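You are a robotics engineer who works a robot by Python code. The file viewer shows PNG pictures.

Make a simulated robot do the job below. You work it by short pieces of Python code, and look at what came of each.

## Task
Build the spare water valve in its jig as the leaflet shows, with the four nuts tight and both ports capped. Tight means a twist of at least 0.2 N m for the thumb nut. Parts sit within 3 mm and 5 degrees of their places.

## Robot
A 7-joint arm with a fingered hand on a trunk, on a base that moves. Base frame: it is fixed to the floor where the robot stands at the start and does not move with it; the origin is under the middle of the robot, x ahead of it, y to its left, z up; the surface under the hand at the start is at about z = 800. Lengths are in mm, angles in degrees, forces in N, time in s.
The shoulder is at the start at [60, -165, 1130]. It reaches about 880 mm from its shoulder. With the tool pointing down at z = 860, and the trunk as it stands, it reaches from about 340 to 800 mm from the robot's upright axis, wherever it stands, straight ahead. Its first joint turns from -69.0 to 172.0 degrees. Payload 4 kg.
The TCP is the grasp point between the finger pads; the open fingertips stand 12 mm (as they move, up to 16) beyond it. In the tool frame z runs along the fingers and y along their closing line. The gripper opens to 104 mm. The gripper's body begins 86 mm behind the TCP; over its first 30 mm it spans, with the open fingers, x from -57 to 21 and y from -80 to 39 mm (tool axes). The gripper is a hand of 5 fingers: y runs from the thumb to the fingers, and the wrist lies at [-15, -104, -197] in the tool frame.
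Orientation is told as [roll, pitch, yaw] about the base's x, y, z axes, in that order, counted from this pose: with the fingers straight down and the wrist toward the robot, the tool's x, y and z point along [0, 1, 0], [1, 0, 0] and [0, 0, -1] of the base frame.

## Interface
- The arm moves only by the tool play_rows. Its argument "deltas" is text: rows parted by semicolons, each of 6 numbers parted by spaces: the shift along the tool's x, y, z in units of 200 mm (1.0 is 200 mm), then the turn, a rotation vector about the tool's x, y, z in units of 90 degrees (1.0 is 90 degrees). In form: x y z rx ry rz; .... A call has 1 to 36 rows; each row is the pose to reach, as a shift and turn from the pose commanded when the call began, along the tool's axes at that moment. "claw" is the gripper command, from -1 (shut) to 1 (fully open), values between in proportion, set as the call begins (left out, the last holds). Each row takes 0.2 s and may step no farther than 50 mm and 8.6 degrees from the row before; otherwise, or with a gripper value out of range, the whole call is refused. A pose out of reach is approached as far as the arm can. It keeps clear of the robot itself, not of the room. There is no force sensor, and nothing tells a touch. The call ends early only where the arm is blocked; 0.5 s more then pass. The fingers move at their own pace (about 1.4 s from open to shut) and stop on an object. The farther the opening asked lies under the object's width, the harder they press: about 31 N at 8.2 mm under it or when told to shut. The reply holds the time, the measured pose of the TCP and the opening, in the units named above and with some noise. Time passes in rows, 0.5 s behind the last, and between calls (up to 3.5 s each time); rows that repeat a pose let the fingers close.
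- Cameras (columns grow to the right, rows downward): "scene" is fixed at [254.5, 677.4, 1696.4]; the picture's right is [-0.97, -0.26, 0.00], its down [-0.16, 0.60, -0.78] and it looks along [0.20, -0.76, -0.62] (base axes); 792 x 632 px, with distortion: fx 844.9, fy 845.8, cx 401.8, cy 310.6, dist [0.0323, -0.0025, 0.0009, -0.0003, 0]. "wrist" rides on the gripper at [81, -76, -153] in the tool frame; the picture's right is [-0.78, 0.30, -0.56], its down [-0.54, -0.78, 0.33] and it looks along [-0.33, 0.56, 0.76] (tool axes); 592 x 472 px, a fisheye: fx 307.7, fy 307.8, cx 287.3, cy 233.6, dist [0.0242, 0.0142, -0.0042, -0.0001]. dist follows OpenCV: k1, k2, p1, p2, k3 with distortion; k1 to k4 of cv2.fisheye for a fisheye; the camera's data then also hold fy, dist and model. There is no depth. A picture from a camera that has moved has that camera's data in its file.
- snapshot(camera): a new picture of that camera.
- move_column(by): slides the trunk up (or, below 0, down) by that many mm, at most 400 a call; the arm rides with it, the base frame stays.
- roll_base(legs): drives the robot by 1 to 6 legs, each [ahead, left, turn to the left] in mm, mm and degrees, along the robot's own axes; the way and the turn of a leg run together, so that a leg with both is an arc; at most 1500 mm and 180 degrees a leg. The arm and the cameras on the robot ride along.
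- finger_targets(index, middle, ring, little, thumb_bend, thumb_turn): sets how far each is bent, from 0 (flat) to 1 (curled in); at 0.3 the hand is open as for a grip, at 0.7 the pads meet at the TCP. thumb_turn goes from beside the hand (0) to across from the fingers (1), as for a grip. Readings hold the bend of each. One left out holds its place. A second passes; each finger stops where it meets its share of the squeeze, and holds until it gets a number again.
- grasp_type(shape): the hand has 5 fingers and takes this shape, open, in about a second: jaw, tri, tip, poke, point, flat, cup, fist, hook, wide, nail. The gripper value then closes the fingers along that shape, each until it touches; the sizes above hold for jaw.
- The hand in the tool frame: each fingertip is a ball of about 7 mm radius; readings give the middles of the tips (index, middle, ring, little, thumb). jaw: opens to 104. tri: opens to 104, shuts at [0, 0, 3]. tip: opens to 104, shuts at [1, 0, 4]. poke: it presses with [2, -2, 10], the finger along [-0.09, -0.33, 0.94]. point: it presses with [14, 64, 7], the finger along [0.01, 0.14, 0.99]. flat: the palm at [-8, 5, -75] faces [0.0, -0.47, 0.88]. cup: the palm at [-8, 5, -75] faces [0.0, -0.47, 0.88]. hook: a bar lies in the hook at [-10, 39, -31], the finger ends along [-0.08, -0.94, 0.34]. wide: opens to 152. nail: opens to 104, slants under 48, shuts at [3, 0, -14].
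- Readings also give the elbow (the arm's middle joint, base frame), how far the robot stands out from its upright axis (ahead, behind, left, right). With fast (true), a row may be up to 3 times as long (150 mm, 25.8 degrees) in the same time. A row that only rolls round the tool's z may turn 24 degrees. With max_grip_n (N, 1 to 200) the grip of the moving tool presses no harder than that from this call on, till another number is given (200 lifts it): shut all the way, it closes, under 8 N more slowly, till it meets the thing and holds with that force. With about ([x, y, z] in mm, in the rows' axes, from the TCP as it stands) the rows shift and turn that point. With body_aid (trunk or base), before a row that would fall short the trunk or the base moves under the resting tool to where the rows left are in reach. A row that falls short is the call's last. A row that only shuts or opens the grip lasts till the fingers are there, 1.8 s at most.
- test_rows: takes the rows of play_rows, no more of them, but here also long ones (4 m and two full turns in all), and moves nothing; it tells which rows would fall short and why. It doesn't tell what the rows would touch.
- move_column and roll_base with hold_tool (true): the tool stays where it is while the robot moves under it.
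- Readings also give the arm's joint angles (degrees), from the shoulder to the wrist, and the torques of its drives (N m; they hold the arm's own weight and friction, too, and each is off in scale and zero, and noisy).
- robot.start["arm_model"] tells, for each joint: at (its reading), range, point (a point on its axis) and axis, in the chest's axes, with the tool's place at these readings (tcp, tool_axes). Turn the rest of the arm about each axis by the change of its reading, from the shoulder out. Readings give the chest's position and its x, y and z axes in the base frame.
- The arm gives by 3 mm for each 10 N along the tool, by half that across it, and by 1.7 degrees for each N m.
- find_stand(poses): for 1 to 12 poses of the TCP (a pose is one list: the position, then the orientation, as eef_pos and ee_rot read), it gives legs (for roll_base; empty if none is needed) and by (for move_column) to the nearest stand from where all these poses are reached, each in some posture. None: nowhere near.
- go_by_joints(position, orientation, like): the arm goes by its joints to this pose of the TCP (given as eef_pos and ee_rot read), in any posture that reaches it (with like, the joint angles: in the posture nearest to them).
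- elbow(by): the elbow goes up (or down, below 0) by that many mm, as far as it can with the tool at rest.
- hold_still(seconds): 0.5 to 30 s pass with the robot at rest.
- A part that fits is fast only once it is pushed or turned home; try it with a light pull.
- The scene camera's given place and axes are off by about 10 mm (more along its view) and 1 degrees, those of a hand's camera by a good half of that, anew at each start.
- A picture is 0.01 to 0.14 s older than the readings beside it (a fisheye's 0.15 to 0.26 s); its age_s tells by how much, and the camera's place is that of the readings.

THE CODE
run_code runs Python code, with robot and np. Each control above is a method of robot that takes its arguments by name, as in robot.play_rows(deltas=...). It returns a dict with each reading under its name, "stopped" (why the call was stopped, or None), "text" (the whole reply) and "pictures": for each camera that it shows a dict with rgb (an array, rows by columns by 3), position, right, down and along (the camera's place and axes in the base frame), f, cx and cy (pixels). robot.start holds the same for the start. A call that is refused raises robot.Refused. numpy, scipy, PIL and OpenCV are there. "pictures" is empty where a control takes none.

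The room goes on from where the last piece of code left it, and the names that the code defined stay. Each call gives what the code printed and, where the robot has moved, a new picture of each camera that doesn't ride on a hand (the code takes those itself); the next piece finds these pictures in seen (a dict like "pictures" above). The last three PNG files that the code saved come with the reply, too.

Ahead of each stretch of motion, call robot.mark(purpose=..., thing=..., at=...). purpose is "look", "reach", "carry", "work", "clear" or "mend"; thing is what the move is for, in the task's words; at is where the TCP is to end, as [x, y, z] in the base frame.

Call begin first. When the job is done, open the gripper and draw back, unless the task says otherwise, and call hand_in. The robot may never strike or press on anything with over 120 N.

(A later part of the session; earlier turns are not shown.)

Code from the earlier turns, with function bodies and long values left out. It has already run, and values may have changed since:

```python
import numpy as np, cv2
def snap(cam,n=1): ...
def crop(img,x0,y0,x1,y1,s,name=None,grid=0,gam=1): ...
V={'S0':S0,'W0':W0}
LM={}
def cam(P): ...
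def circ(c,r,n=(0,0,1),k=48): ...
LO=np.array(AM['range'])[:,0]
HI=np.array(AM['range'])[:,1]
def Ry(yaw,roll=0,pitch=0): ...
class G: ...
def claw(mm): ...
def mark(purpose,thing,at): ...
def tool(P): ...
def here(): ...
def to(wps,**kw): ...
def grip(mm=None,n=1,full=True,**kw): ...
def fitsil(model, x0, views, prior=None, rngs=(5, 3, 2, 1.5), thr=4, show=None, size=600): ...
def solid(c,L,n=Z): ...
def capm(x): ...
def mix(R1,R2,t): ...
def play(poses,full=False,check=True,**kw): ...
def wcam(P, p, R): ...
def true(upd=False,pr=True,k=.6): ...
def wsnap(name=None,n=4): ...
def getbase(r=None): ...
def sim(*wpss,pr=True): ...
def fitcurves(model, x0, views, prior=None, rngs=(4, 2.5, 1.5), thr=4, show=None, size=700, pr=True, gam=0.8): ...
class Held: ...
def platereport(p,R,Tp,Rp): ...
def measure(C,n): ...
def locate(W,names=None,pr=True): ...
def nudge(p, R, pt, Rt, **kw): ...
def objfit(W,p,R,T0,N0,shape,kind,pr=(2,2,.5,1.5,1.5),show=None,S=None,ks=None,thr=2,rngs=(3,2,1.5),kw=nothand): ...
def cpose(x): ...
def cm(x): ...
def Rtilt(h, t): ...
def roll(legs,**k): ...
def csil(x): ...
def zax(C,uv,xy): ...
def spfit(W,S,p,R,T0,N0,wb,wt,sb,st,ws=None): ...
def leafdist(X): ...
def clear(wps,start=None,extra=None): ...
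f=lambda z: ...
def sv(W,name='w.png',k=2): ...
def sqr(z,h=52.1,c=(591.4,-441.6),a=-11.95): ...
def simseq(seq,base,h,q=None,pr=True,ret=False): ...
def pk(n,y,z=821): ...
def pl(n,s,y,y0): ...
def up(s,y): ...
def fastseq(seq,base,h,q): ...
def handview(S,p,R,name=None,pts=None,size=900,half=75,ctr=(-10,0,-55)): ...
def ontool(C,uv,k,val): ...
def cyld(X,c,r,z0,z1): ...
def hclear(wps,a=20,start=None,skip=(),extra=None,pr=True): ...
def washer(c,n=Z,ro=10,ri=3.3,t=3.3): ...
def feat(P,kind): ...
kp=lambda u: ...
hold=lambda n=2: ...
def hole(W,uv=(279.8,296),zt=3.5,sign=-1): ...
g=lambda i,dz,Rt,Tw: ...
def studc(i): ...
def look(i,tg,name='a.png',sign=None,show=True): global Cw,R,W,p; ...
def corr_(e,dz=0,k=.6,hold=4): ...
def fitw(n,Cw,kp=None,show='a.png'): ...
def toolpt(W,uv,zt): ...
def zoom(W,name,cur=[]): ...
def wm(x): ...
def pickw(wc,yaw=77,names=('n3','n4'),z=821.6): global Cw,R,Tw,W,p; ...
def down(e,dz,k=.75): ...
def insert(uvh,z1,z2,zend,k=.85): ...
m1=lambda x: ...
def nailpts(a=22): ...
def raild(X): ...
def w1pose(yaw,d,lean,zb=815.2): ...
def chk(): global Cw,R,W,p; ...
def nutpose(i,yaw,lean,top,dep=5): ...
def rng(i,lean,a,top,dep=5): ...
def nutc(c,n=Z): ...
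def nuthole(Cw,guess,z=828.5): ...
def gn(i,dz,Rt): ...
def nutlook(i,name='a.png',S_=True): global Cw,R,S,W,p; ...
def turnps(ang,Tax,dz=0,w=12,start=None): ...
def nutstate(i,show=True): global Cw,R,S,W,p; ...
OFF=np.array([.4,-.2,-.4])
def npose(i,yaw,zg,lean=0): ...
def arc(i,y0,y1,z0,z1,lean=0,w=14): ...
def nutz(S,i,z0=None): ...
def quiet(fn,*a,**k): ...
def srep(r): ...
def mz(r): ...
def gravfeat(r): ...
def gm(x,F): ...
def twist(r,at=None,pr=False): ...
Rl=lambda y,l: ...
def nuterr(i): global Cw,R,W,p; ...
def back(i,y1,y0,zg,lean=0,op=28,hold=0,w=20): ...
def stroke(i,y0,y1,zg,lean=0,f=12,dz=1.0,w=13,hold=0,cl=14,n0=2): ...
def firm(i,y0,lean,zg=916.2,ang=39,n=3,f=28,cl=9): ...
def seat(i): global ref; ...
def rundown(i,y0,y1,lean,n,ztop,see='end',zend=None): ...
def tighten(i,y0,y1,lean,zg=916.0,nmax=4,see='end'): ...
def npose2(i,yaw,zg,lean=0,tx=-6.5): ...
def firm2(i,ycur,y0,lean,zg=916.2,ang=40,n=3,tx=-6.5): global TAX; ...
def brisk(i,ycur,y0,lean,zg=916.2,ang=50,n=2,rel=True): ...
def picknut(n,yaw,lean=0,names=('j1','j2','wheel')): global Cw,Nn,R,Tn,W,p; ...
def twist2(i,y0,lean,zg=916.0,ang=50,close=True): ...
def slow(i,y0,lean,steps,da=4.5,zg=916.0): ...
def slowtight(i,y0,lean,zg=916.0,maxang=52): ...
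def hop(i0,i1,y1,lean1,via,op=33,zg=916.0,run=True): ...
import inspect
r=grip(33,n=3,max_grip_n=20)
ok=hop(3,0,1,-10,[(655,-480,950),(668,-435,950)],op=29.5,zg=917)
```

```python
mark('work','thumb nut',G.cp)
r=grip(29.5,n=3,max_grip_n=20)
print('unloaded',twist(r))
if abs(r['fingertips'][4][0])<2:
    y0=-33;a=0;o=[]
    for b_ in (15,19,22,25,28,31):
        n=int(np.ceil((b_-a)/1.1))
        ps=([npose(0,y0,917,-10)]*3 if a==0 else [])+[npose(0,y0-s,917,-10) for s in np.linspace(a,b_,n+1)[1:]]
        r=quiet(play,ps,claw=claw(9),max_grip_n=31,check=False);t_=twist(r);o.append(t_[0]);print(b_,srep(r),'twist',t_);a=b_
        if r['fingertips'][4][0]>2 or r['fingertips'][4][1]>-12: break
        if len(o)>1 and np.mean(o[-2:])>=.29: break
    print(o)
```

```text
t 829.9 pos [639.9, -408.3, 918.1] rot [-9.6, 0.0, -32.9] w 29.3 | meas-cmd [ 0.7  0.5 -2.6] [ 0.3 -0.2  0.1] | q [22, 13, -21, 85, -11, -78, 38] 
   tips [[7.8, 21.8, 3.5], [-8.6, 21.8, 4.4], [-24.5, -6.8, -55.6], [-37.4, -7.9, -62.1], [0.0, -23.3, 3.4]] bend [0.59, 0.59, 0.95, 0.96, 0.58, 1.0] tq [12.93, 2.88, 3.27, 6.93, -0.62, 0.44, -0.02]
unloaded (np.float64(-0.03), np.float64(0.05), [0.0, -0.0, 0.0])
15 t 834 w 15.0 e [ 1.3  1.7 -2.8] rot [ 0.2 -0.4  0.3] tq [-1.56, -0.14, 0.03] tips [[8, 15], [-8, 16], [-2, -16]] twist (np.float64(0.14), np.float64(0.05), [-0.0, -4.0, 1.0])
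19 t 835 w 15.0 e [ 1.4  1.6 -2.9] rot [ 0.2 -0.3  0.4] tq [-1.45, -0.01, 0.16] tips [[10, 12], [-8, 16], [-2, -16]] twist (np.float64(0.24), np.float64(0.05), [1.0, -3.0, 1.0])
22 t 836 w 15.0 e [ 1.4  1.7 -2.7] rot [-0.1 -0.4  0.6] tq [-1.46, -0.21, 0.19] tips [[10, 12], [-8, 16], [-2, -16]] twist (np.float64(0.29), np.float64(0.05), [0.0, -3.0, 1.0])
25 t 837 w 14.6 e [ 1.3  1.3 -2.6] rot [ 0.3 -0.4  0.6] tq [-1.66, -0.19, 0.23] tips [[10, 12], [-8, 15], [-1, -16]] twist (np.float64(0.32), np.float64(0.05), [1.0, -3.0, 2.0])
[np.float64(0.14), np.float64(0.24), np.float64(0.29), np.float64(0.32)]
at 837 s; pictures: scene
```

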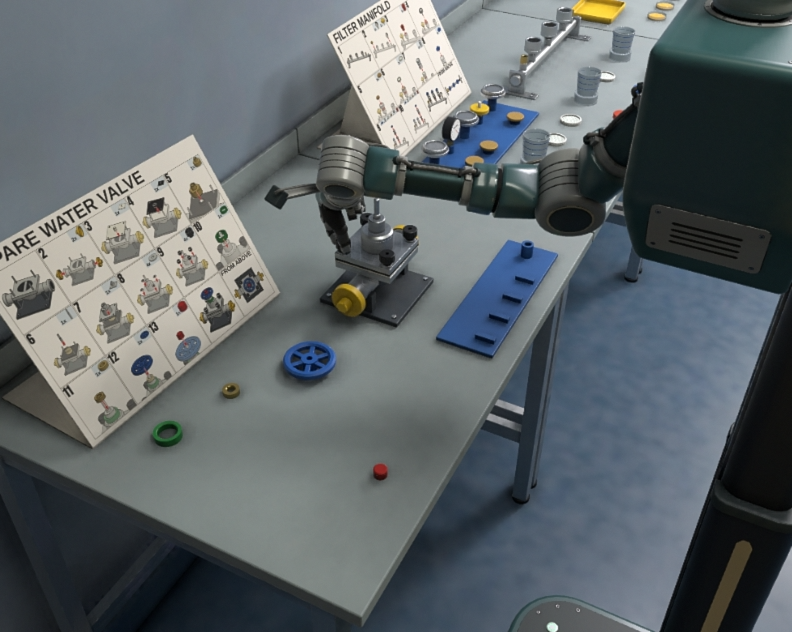

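```python
mark('clear','thumb nut',G.cp)
r=grip(29.5,n=2,max_grip_n=20)
S=snap('scene',12)
print(type(S),S.keys() if hasattr(S,'keys') else '')
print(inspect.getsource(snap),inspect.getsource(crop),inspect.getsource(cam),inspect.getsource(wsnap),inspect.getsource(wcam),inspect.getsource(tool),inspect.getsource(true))
crop(S['rgb'],80,190,290,445,6,'a.png')
crop(S['rgb'],140,330,400,490,6,'b.png')
```

```text
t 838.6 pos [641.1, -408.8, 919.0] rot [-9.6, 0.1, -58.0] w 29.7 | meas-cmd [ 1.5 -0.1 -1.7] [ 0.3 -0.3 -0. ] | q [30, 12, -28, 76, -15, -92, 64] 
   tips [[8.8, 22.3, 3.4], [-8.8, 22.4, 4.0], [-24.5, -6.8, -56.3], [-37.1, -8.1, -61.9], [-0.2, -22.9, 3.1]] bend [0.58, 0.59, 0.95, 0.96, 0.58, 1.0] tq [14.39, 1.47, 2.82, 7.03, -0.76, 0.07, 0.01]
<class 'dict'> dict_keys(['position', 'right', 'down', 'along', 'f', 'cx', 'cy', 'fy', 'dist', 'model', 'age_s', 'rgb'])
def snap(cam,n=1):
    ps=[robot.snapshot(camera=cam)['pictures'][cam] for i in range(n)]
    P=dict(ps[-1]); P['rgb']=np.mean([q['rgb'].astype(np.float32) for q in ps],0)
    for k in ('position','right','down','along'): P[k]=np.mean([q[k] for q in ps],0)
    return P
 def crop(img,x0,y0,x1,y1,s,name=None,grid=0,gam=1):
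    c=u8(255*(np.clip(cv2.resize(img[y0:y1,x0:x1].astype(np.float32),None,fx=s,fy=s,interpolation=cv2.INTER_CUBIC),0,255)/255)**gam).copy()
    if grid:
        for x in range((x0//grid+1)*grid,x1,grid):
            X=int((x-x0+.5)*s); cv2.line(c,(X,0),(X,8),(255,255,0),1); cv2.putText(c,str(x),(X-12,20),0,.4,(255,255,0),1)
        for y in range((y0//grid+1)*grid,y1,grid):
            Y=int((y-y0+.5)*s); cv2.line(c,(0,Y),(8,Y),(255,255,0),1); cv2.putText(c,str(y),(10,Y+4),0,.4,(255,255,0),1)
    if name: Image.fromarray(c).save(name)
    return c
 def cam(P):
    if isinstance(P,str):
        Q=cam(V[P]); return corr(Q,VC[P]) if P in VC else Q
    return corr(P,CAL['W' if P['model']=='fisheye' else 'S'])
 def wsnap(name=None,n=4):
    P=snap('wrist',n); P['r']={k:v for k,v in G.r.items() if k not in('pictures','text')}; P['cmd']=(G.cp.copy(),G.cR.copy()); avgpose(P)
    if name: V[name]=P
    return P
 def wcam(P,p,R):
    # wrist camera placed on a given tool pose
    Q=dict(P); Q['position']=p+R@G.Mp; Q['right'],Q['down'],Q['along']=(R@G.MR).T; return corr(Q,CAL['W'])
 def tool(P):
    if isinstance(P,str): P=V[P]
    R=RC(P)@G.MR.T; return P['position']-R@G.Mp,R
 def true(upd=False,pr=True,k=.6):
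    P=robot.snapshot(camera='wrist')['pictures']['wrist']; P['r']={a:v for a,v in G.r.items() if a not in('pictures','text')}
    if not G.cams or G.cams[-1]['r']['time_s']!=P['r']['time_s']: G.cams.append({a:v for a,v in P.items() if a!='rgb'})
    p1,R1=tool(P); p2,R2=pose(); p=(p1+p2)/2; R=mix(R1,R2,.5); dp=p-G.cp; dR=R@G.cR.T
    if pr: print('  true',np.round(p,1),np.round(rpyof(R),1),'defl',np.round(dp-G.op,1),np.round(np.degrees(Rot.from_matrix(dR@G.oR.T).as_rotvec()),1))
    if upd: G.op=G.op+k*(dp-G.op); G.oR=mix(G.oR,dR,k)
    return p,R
at 839 s; pictures: scene, a.png, b.png
```

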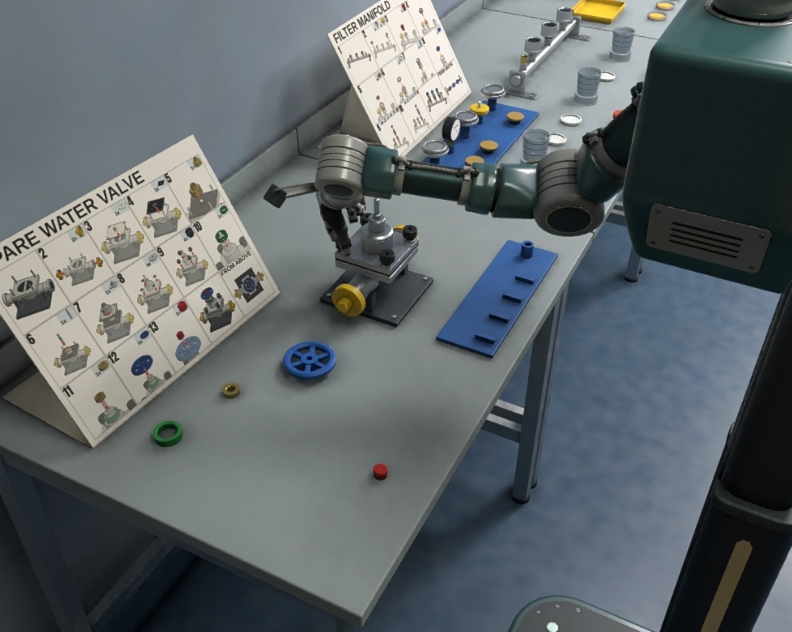

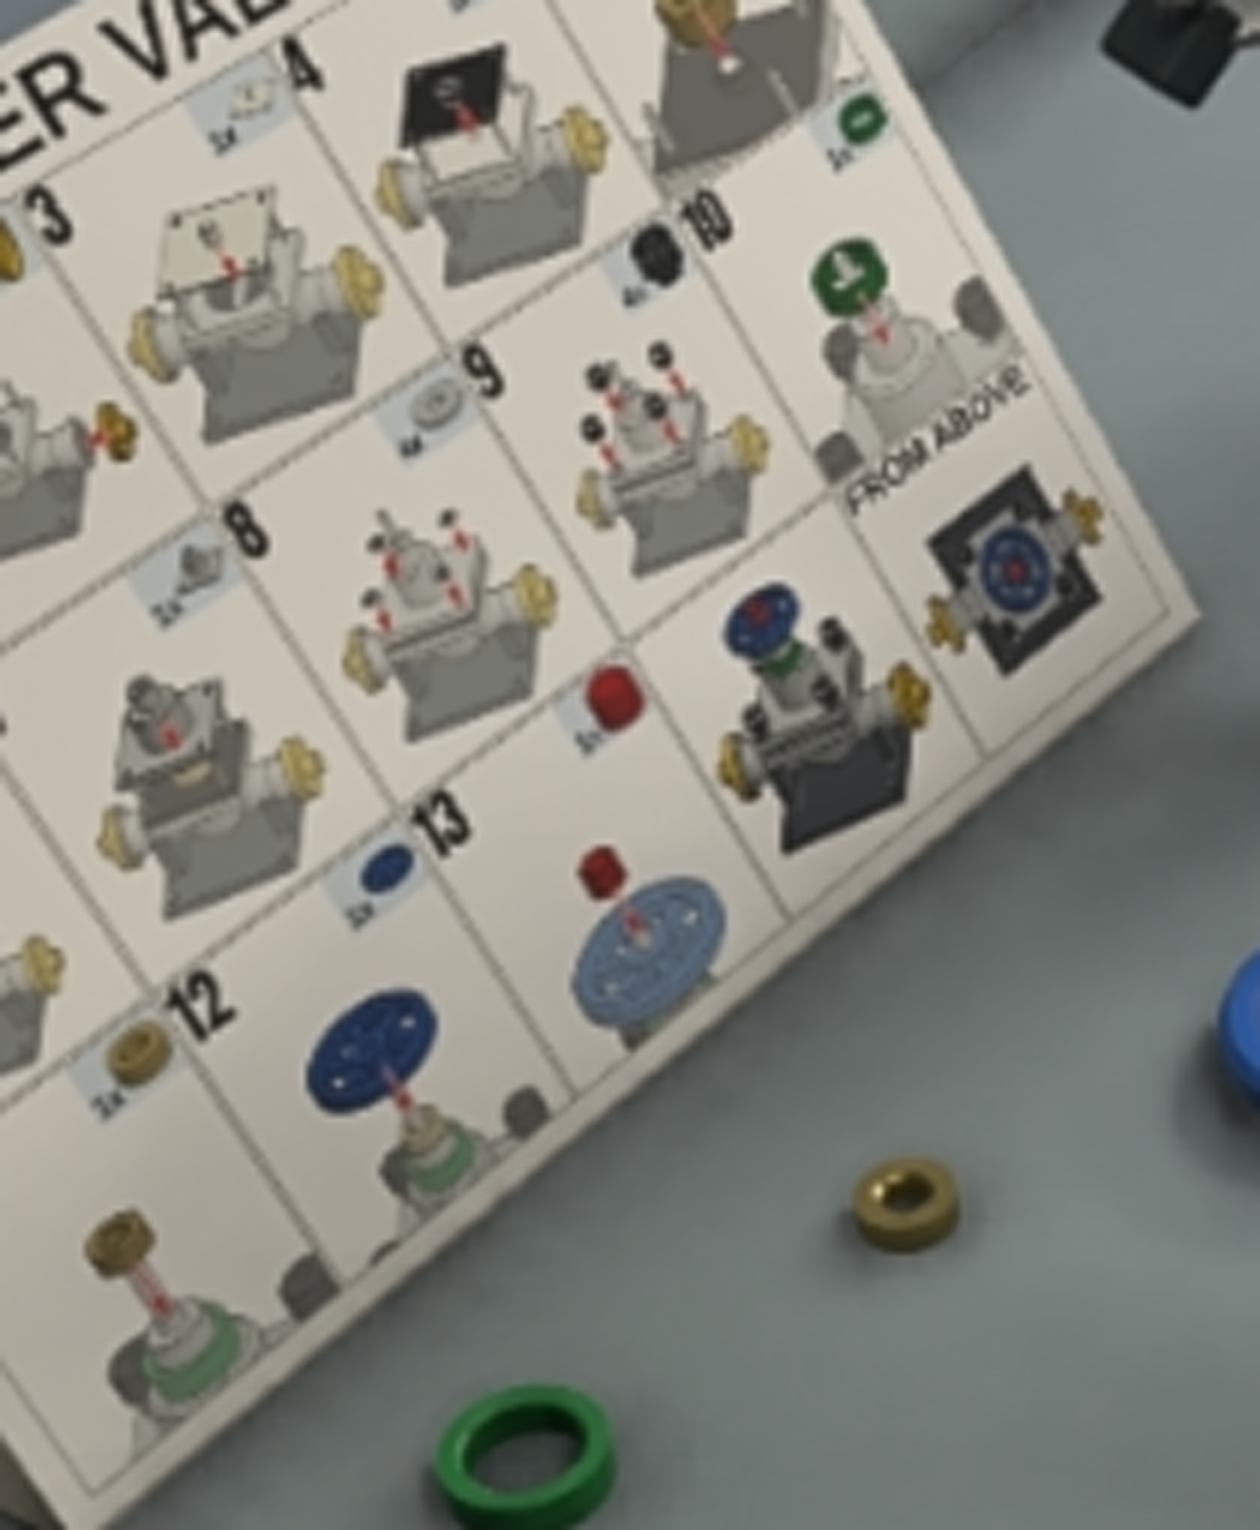

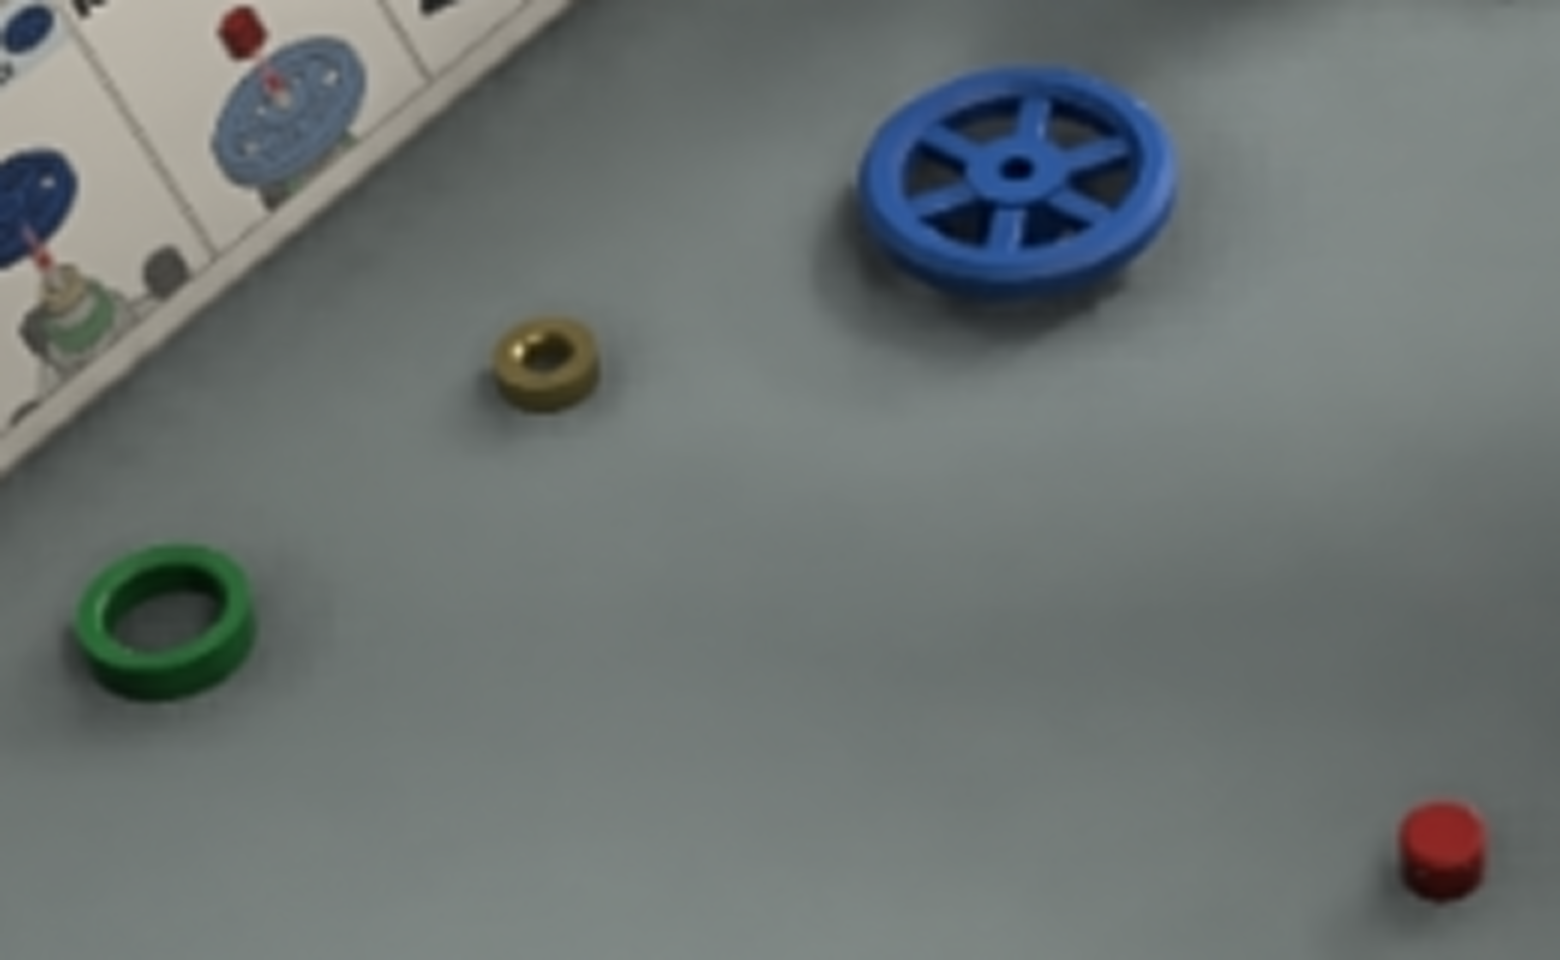

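```python
V['S10']=S
print(list(V.keys()))
```

```text
['S0', 'W0', 'W1', 'W2', 'W3', 'W4', 'W5', 'W6', 'W7', 'W8', 'W9', 'W10', 'W11', 'W12', 'W13', 'W14', 'W15', 'W16', 'W17', 'W18', 'W19', 'W20', 'W21', 'W22', 'bon_seated', 'S_bon', 'w4a', 'S_w4a', 'w4b', 'w4c', 'w4d', 'fr1', 'w3a', 'fl1', 'w2a', 'nl1', 'nl1C', 'fl1C', 'w4aC', 'w1a', 'S_w1a', 'nr1', 'washers', 'S_washers', 'n3a', 'n1a', 'n4a', 'n2a', 'w.png', 'S10']
at 839 s; pictures: none, as the robot has not moved
```

```python
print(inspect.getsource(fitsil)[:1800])
C=cam(S)
xg=fitsil(lambda x:[solid([x[0],x[1],800.2],[(0,x[2]),(x[3]-.7,x[2]),(x[3],x[2]-.7)])],[783,-40,21,12],[(C,'green',1,None)],show='a.png');print(xg)
xb=fitsil(lambda x:[solid([x[0],x[1],800.2],[(0,x[2]),(x[3]-.7,x[2]),(x[3],x[2]-.7)])],[728,-143,12.5,10],[(C,'yellow',1,None)],show='b.png');print(xb)
xr=fitsil(lambda x:[solid([x[0],x[1],800.2],[(0,x[2]),(x[3]-.7,x[2]),(x[3],x[2]-.7)])],[470.9,-50.1,9,11.5],[(C,'red',1,None)],show='c.png');print(xr)
```

```text
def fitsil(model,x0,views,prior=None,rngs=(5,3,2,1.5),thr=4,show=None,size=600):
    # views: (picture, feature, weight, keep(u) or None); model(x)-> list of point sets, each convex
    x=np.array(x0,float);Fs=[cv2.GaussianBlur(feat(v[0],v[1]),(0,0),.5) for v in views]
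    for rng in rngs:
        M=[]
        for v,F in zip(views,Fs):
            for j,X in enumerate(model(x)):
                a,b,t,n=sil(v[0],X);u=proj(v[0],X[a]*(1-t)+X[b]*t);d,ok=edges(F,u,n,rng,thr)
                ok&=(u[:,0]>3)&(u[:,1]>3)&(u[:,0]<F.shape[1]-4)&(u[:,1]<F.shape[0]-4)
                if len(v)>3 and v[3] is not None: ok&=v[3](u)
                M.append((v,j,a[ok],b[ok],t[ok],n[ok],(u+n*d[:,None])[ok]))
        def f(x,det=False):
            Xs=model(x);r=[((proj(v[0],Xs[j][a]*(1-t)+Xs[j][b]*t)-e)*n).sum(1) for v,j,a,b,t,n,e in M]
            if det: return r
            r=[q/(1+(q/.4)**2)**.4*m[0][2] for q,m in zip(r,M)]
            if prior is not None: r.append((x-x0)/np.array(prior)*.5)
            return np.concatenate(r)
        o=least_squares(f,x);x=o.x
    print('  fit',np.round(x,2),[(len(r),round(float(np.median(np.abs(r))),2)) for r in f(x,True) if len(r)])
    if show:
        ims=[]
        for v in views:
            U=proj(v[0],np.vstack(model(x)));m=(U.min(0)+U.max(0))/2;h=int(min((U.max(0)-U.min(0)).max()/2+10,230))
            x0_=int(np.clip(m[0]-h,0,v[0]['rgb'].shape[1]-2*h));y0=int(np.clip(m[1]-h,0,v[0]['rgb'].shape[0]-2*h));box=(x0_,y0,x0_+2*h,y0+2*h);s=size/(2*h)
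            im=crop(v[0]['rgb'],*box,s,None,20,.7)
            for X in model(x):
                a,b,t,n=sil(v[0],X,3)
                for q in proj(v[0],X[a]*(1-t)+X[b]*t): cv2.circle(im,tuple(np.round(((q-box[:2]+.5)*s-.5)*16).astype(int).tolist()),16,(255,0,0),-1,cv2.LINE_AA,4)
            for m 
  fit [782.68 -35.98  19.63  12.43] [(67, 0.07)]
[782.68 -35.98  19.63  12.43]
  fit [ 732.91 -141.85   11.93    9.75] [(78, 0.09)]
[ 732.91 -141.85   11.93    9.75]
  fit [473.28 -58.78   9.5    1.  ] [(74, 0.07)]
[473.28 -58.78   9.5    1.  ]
at 839 s; pictures: a.png, b.png, c.png
```

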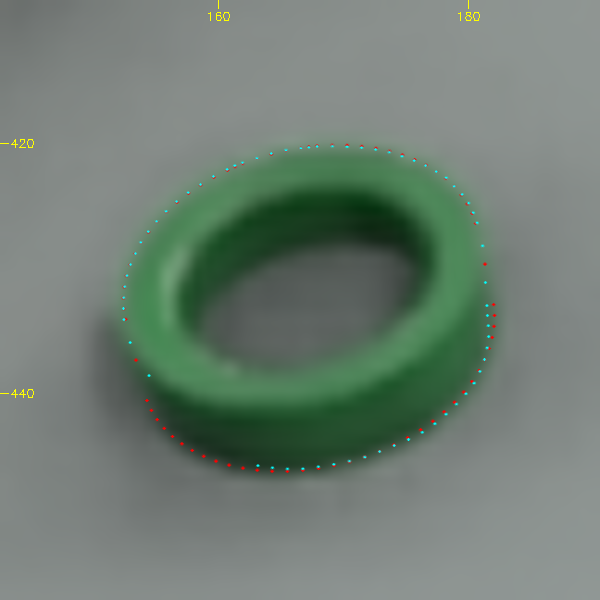

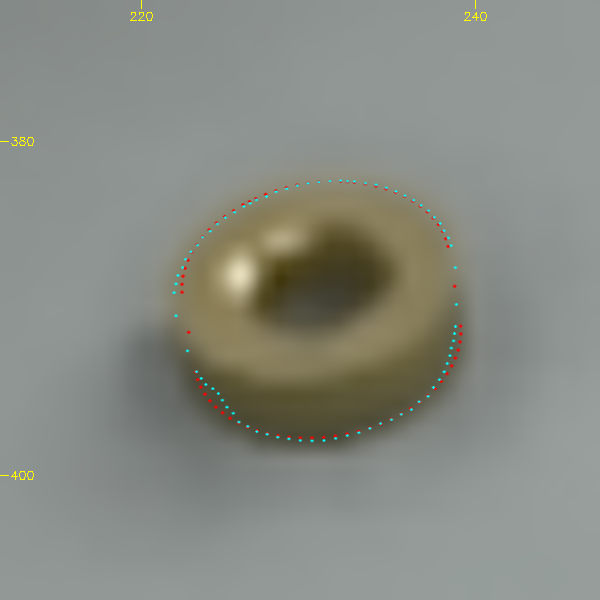

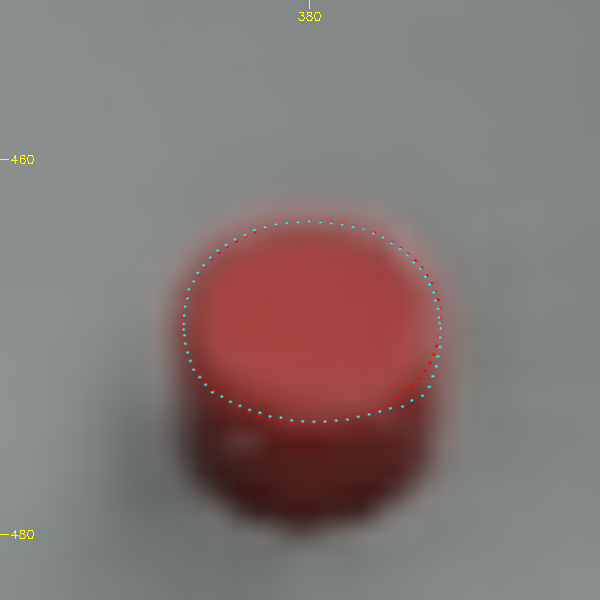

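```python
RING=np.array([782.68,-35.98,800.2]);BUSH=np.array([732.91,-141.85,800.2])
x=fitcurves(lambda x:[(circ([x[0],x[1],812.4],x[2]),0)],[782.7,-36,14.8],[(C,1,None)],show='a.png',rngs=(1.5,1.2,1))
x=fitcurves(lambda x:[(circ([x[0],x[1],810],x[2]),0)],[732.9,-141.9,6],[(C,1,None)],show='b.png',rngs=(1.5,1.2,1))
xr=fitsil(lambda x:[solid([x[0],x[1],800.2],[(0,x[2]),(x[3]-.7,x[2]),(x[3],x[2]-.7)])],[470.9,-49,9.5,13],[(C,'dark',1,None)],show='c.png',rngs=(2,1.5,1.2));print(xr)
print(LO,HI)
G.op=OFF.copy();G.oR=np.eye(3)
b,h=getbase();VX=np.array([591.2,-441.7,0])
def P3(p,z): return np.array([p[0],p[1],z],float)
for yr,yv in ((10,-12),(20,0),(0,-12)):
  for dh in (-100,-150,-200):
    print('yaw',yr,yv,'dh',dh)
    o=simseq([('A',[(here()[0]+[0,0,35],here()[1]),(P3((680,-330),975),Ry(-35)),(P3(RING,850-dh),Ry(yr))])],b,h)
    q=o[-1][3]
    simseq([('ring',[(P3(RING,813),Ry(yr))]),('valve',[(P3(RING,860),Ry(yr)),(P3((640,-350),1015),Ry(yv)),(P3(VX,1015),Ry(yv)),(P3(VX,945),Ry(yv))]),
      ('bush',[(P3(VX,1015),Ry(yv)),(P3((640,-350),1000),Ry(yv)),(P3(BUSH,860),Ry(yr)),(P3(BUSH,812),Ry(yr))]),
      ('valve',[(P3(BUSH,860),Ry(yr)),(P3((640,-350),1015),Ry(yv)),(P3(VX,1015),Ry(yv)),(P3(VX,965),Ry(yv))]),
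      ('wheel',[(P3(VX,1015),Ry(yv)),(P3((620,-330),1000),Ry(yv)),(P3(LM['wheel'],860),Ry(yv)),(P3(LM['wheel'],814),Ry(yv))]),
      ('valve',[(P3(LM['wheel'],960),Ry(yv)),(P3((610,-370),1020),Ry(yv)),(P3(VX,1020),Ry(yv)),(P3(VX,975),Ry(yv))]),
      ('red',[(P3(VX,1020),Ry(yv)),(P3((560,-330),1000),Ry(yv)),(P3(LM['red'],860),Ry(yr+15)),(P3(LM['red'],813),Ry(yr+15))]),
      ('valve',[(P3(LM['red'],860),Ry(yr+15)),(P3((560,-330),1020),Ry(yv)),(P3(VX,1020),Ry(yv)),(P3(VX,995),Ry(yv))])],b,h+dh,q=q)
```

```text
fit [781.21 -34.74  14.19] [(42, 0.09)]
  fit [ 731.34 -140.1     6.07] [(49, 0.17)]
  fit [470.95 -48.95   9.47  12.51] [(76, 0.11)]
[470.95 -48.95   9.47  12.51]
[ -66.  -23. -147.    2. -164. -115. -172.] [170. 147. 147. 144. 164. 115. 172.]
yaw 10 -12 dh -100
  A      [51, -18, -44, 38, 10, -52, 24] margin j2 5  elbz 1092 sp 202 elb [399, -214, 1183]
  ring   [52, -20, -44, 26, 10, -44, 24] margin j2 3  elbz 1092 sp 311 elb [401, -199, 1092]
  valve  [19, 33, -12, 109, 27, -83, 21] margin j2 6  elbz 1010 sp 186 elb [197, -478, 1010]
  bush   [37, 0, -42, 63, 13, -57, 19] margin j6 21  elbz 1009 sp 199 elb [340, -306, 1013]
  valve  [21, 34, -12, 110, 28, -86, 21] margin j6 19  elbz 1011 sp 202 elb [205, -482, 1015]
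  wheel  [22, 12, -39, 91, -1, -72, 41] margin j6 18  elbz 968 sp 217 elb [248, -360, 968]
  valve  [22, 32, -10, 111, 27, -88, 19] margin j6 16  elbz 973 sp 211 elb [211, -476, 1013]
  red    [10, 12, -58, 111, 0, -72, 26] margin j6 14  elbz 945 sp 245 elb [178, -346, 945]
  valve  [24, 32, -9, 112, 28, -91, 19] margin j6 11  elbz 946 sp 227 elb [221, -476, 1017]
yaw 10 -12 dh -150
  A      [52, -16, -43, 47, 11, -61, 24] margin j2 7  elbz 1092 sp 202 elb [403, -225, 1185]
  ring   [51, -17, -44, 40, 10, -55, 24] margin j2 6  elbz 1033 sp 290 elb [399, -218, 1033]
  valve  [24, 31, -9, 112, 28, -92, 19] margin j2 7  elbz 965 sp 186 elb [222, -474, 965]
  bush   [39, 0, -41, 71, 14, -65, 18] margin j6 13  elbz 968 sp 189 elb [346, -311, 968]
  valve  [26, 32, -9, 112, 29, -95, 19] margin j6 11  elbz 972 sp 191 elb [232, -477, 972]
  wheel  [24, 12, -37, 98, 2, -80, 39] margin j6 11  elbz 925 sp 209 elb [260, -365, 925]
  valve  [27, 30, -7, 113, 28, -97, 18] margin j6 9  elbz 932 sp 208 elb [239, -472, 971]
  red    [13, 12, -58, 118, 2, -81, 26] margin j6 5  elbz 899 sp 234 elb [199, -346, 899]
  valve  [30, 30, -6, 113, 29, -100, 17] margin j6 2  elbz 902 sp 221 elb [252, -471, 977]
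yaw 10 -12 dh -200
  A      [54, -15, -42, 53, 12, -68, 23] margin j2 8  elbz 1092 sp 201 elb [410, -229, 1195]
  ring   [52, -16, -43, 49, 11, -63, 23] margin j2 7  elbz 987 sp 280 elb [404, -226, 987]
  valve  [30, 29, -6, 113, 28, -100, 17] margin j6 4  elbz 926 sp 183 elb [252, -470, 926]
  bush   [41, 0, -39, 76, 15, -73, 18] margin j6 5  elbz 927 sp 178 elb [356, -314, 927]
  valve  [33, 29, -6, 113, 29, -103, 17] margin j6 4  elbz 934 sp 180 elb [264, -473, 934]
  wheel  [28, 12, -36, 103, 4, -88, 38] margin j6 3  elbz 884 sp 198 elb [277, -367, 884]
  valve  [34, 28, -5, 113, 29, -105, 16] margin j6 1  elbz 894 sp 200 elb [272, -468, 936]
  red    [21, 12, -60, 123, 7, -89, 31] margin j6 0 err 10 elbz 862 sp 219 elb [238, -353, 862]
  valve  [39, 37, -12, 113, 37, -103, 24] margin j6 0 err 12 elbz 869 sp 218 elb [266, -509, 971]
yaw 20 0 dh -100
  A      [52, -16, -45, 37, 20, -50, 10] margin j2 7  elbz 1092 sp 202 elb [403, -224, 1186]
  ring   [53, -19, -44, 25, 21, -41, 7] margin j2 4  elbz 1095 sp 300 elb [405, -207, 1095]
  valve  [20, 38, -13, 107, 38, -78, 10] margin j2 7  elbz 1025 sp 186 elb [191, -498, 1025]
  bush   [39, 1, -43, 62, 23, -55, 6] margin j2 24  elbz 1016 sp 187 elb [345, -316, 1018]
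  valve  [22, 38, -13, 108, 39, -80, 11] margin j6 25  elbz 1018 sp 189 elb [198, -502, 1031]
  wheel  [22, 15, -39, 92, 9, -67, 29] margin j6 24  elbz 973 sp 204 elb [246, -379, 973]
  valve  [22, 37, -11, 108, 39, -83, 10] margin j6 22  elbz 979 sp 209 elb [203, -497, 1028]
  red    [11, 14, -57, 111, 9, -69, 15] margin j4 17  elbz 948 sp 248 elb [184, -357, 948]
  valve  [24, 36, -10, 109, 39, -86, 10] margin j4 16  elbz 951 sp 229 elb [212, -498, 1032]
yaw 20 0 dh -150
  A      [53, -14, -44, 46, 20, -58, 11] margin j2 9  elbz 1092 sp 202 elb [406, -235, 1188]
  ring   [52, -15, -44, 40, 20, -52, 10] margin j2 8  elbz 1035 sp 279 elb [403, -227, 1035]
  valve  [24, 35, -9, 109, 39, -87, 9] margin j2 9  elbz 978 sp 186 elb [214, -493, 978]
  bush   [40, 2, -41, 69, 23, -63, 7] margin j6 18  elbz 973 sp 177 elb [349, -322, 973]
  valve  [27, 36, -9, 110, 40, -90, 9] margin j6 17  elbz 979 sp 179 elb [223, -497, 985]
  wheel  [25, 15, -37, 98, 11, -75, 28] margin j6 16  elbz 930 sp 197 elb [257, -383, 930]
  valve  [28, 34, -7, 110, 39, -92, 8] margin j6 14  elbz 937 sp 206 elb [230, -491, 983]
  red    [15, 13, -56, 117, 11, -77, 16] margin j6 11  elbz 903 sp 238 elb [204, -357, 903]
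  valve  [30, 34, -7, 111, 40, -95, 8] margin j6 8  elbz 906 sp 224 elb [242, -491, 988]
yaw 20 0 dh -200
  A      [55, -14, -42, 52, 20, -66, 12] margin j2 9  elbz 1092 sp 201 elb [413, -240, 1198]
  ring   [53, -14, -43, 48, 20, -60, 11] margin j2 9  elbz 990 sp 268 elb [407, -236, 990]
  valve  [30, 33, -6, 111, 39, -96, 8] margin j6 9  elbz 936 sp 175 elb [243, -488, 936]
  bush   [42, 2, -39, 75, 23, -70, 7] margin j6 10  elbz 932 sp 167 elb [359, -325, 932]
  valve  [33, 33, -6, 111, 40, -99, 8] margin j6 9  elbz 944 sp 169 elb [254, -491, 944]
  wheel  [28, 15, -35, 103, 13, -83, 27] margin j6 8  elbz 888 sp 188 elb [274, -384, 888]
  valve  [34, 32, -5, 111, 39, -101, 8] margin j6 6  elbz 899 sp 197 elb [263, -486, 945]
  red    [19, 12, -56, 123, 14, -86, 18] margin j6 2  elbz 859 sp 224 elb [230, -353, 859]
  valve  [37, 32, -5, 111, 40, -104, 8] margin j6 0 err 2 elbz 866 sp 215 elb [273, -489, 955]
yaw 0 -12 dh -100
  A      [51, -20, -44, 36, 1, -55, 37] margin j2 3  elbz 1092 sp 202 elb [398, -201, 1186]
  ring   [53, -23, -44, 24, 1, -46, 38] margin j2 0  elbz 1097 sp 326 elb [400, -185, 1097]
  valve  [19, 32, -11, 109, 26, -83, 19] margin j2 3  elbz 1006 sp 186 elb [198, -473, 1006]
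  bush   [36, -2, -42, 63, 4, -60, 30] margin j6 20  elbz 1005 sp 203 elb [338, -292, 1009]
  valve  [21, 32, -10, 110, 27, -86, 20] margin j6 19  elbz 1007 sp 203 elb [206, -475, 1011]
  wheel  [21, 11, -37, 91, -1, -72, 40] margin j6 18  elbz 966 sp 217 elb [246, -356, 966]
  valve  [22, 31, -9, 111, 27, -89, 18] margin j6 16  elbz 971 sp 211 elb [213, -470, 1009]
  red    [8, 10, -58, 111, -9, -75, 35] margin j6 14  elbz 940 sp 245 elb [169, -328, 940]
  valve  [24, 30, -8, 112, 27, -92, 18] margin j6 10  elbz 941 sp 227 elb [223, -469, 1012]
yaw 0 -12 dh -150
  A      [52, -18, -43, 46, 3, -64, 35] margin j2 5  elbz 1092 sp 202 elb [401, -212, 1187]
  ring   [51, -19, -44, 39, 2, -58, 36] margin j2 4  elbz 1035 sp 304 elb [398, -205, 1035]
  valve  [24, 30, -8, 112, 27, -92, 17] margin j2 5  elbz 961 sp 186 elb [223, -468, 961]
  bush   [38, -2, -40, 71, 5, -68, 29] margin j6 12  elbz 965 sp 193 elb [344, -298, 965]
  valve  [26, 30, -7, 112, 28, -95, 17] margin j6 11  elbz 967 sp 195 elb [234, -470, 967]
  wheel  [24, 11, -36, 98, 1, -80, 38] margin j6 10  elbz 922 sp 210 elb [258, -359, 922]
  valve  [27, 29, -6, 113, 27, -98, 16] margin j6 8  elbz 929 sp 208 elb [242, -465, 967]
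  red    [12, 9, -59, 118, -6, -85, 35] margin j6 4  elbz 895 sp 233 elb [193, -330, 895]
  valve  [30, 28, -5, 113, 27, -101, 16] margin j6 1  elbz 897 sp 220 elb [255, -464, 972]
yaw 0 -12 dh -200
  A      [54, -18, -42, 52, 4, -71, 34] margin j2 5  elbz 1092 sp 201 elb [408, -216, 1197]
  ring   [52, -18, -43, 47, 3, -66, 35] margin j2 5  elbz 989 sp 293 elb [403, -213, 989]
  valve  [30, 28, -5, 113, 27, -101, 16] margin j6 4  elbz 922 sp 183 elb [255, -463, 922]
  bush   [40, -2, -39, 76, 7, -76, 28] margin j6 4  elbz 925 sp 181 elb [354, -300, 925]
  valve  [33, 28, -5, 113, 28, -104, 16] margin j6 4  elbz 930 sp 183 elb [267, -466, 930]
  wheel  [27, 11, -35, 103, 3, -88, 36] margin j6 3  elbz 881 sp 198 elb [275, -360, 881]
  valve  [34, 26, -4, 113, 27, -106, 14] margin j6 1  elbz 891 sp 200 elb [276, -461, 932]
  red    [21, 10, -63, 123, 0, -94, 40] margin j6 0 err 13 elbz 860 sp 217 elb [240, -341, 860]
  valve  [39, 37, -13, 113, 38, -103, 25] margin j6 0 err 12 elbz 867 sp 219 elb [265, -512, 974]
at 839 s; pictures: a.png, b.png, c.png
```

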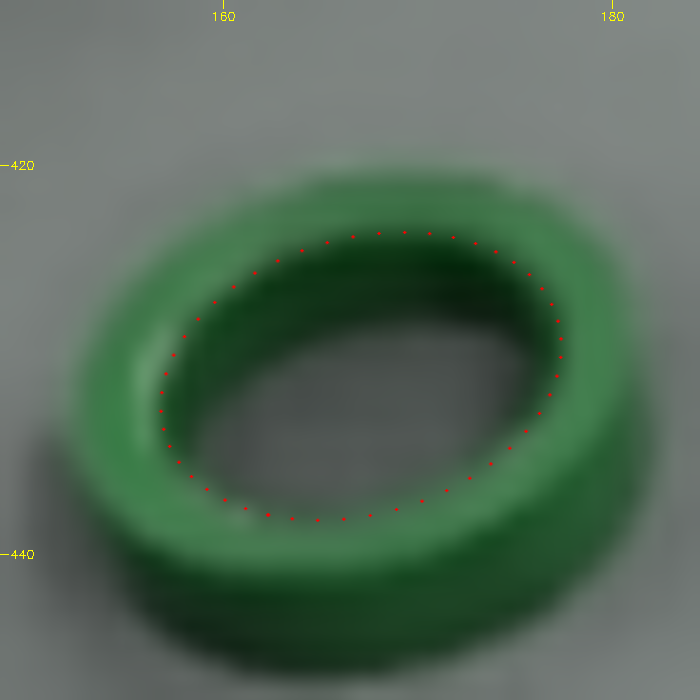

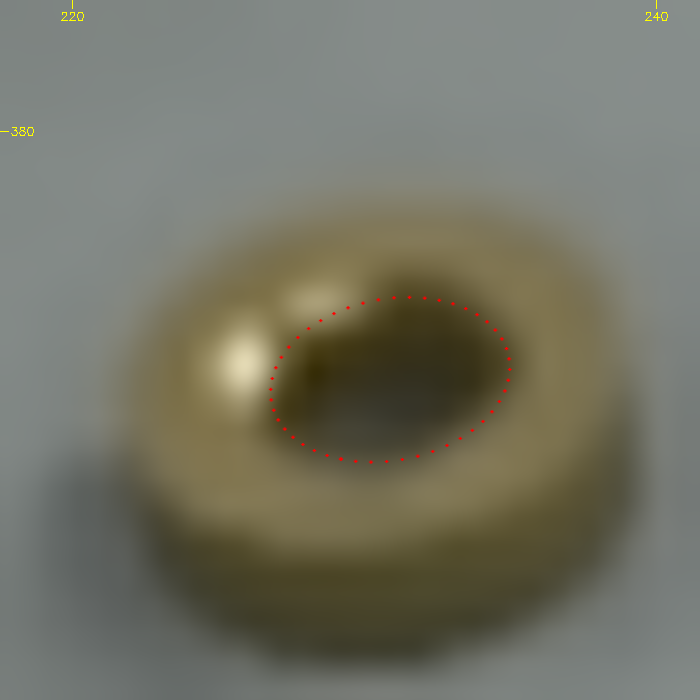

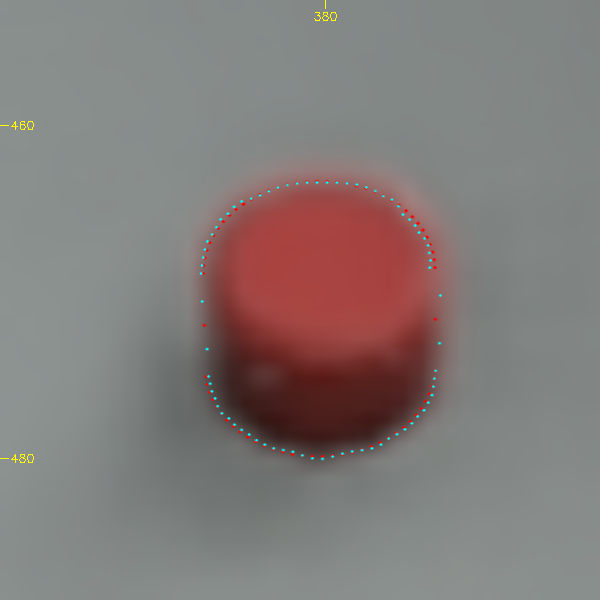

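```python
RING=np.array([781.6,-35.0,800.2]);BUSH=np.array([731.7,-140.5,800.2]);RED=np.array([470.95,-49.3,800.2])
c,Rc=here()
wps=[(c+[0,0,28],Rc),(P3((672,-350),970),mix(Rc,Ry(28),.25)),(P3(RING+[-8,-8,0],985),Ry(28))]
cl=hclear(wps,a=35,skip=['FL','FLn']);clear(wps);sim(wps)
b,h=getbase();o=simseq([('A',wps)],b,h,pr=False);simseq([('r',[(P3(RING,813),Ry(28))])],b,h-135,q=o[-1][3])
if cl[0]>5:
    mark('reach','green ring',P3(RING,813))
    to(wps,v=42,w=7.5,claw=claw(54))
```

```text
clearance [(np.float64(15.7), 'sp2', 'lt', [640, -409, 928]), (np.float64(21.2), 'neck', 'rg', [640, -409, 928]), (np.float64(23.2), 'sp', 'lt', [640, -409, 928])]
leaflet clearance [209.0, 218.0, 115.0, 149.0, 174.0, 104.0, 127.0, 307.0, 231.0]
  0      [51, -12, -43, 47, 27, -57, 0] margin j2 11  elbz 1095 sp 199 elb [401, -248, 1179]
  r      [53, -16, -43, 35, 28, -48, -4] margin j2 7  elbz 1055 sp 278 elb [406, -225, 1055]
t 841.9 pos [775.3, -42.8, 984.5] rot [-0.2, -0.1, 27.8] w 52.2 | meas-cmd [ 2.1  0.  -0.9] [-0.1 -0.2 -0.2] | q [59, -7, -65, 47, 42, -51, 10]
at 842 s; pictures: scene
```

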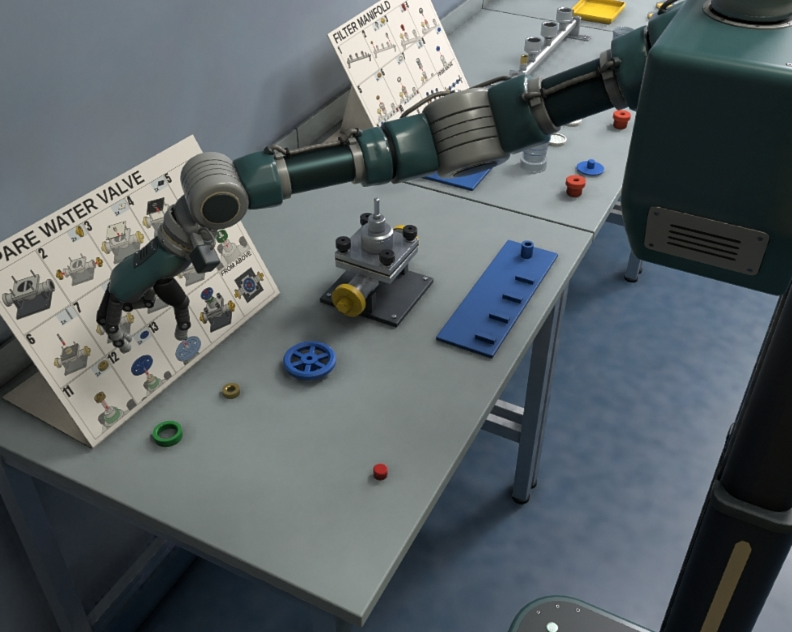

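```python
W=wsnap('ring0',8);sv(W,'w.png',3)
S=snap('scene',12);V['S_nuts']=S
crop(S['rgb'],315,185,445,325,9,'a.png',gam=.8)
```

```text
at 842 s; pictures: w.png, a.png
```

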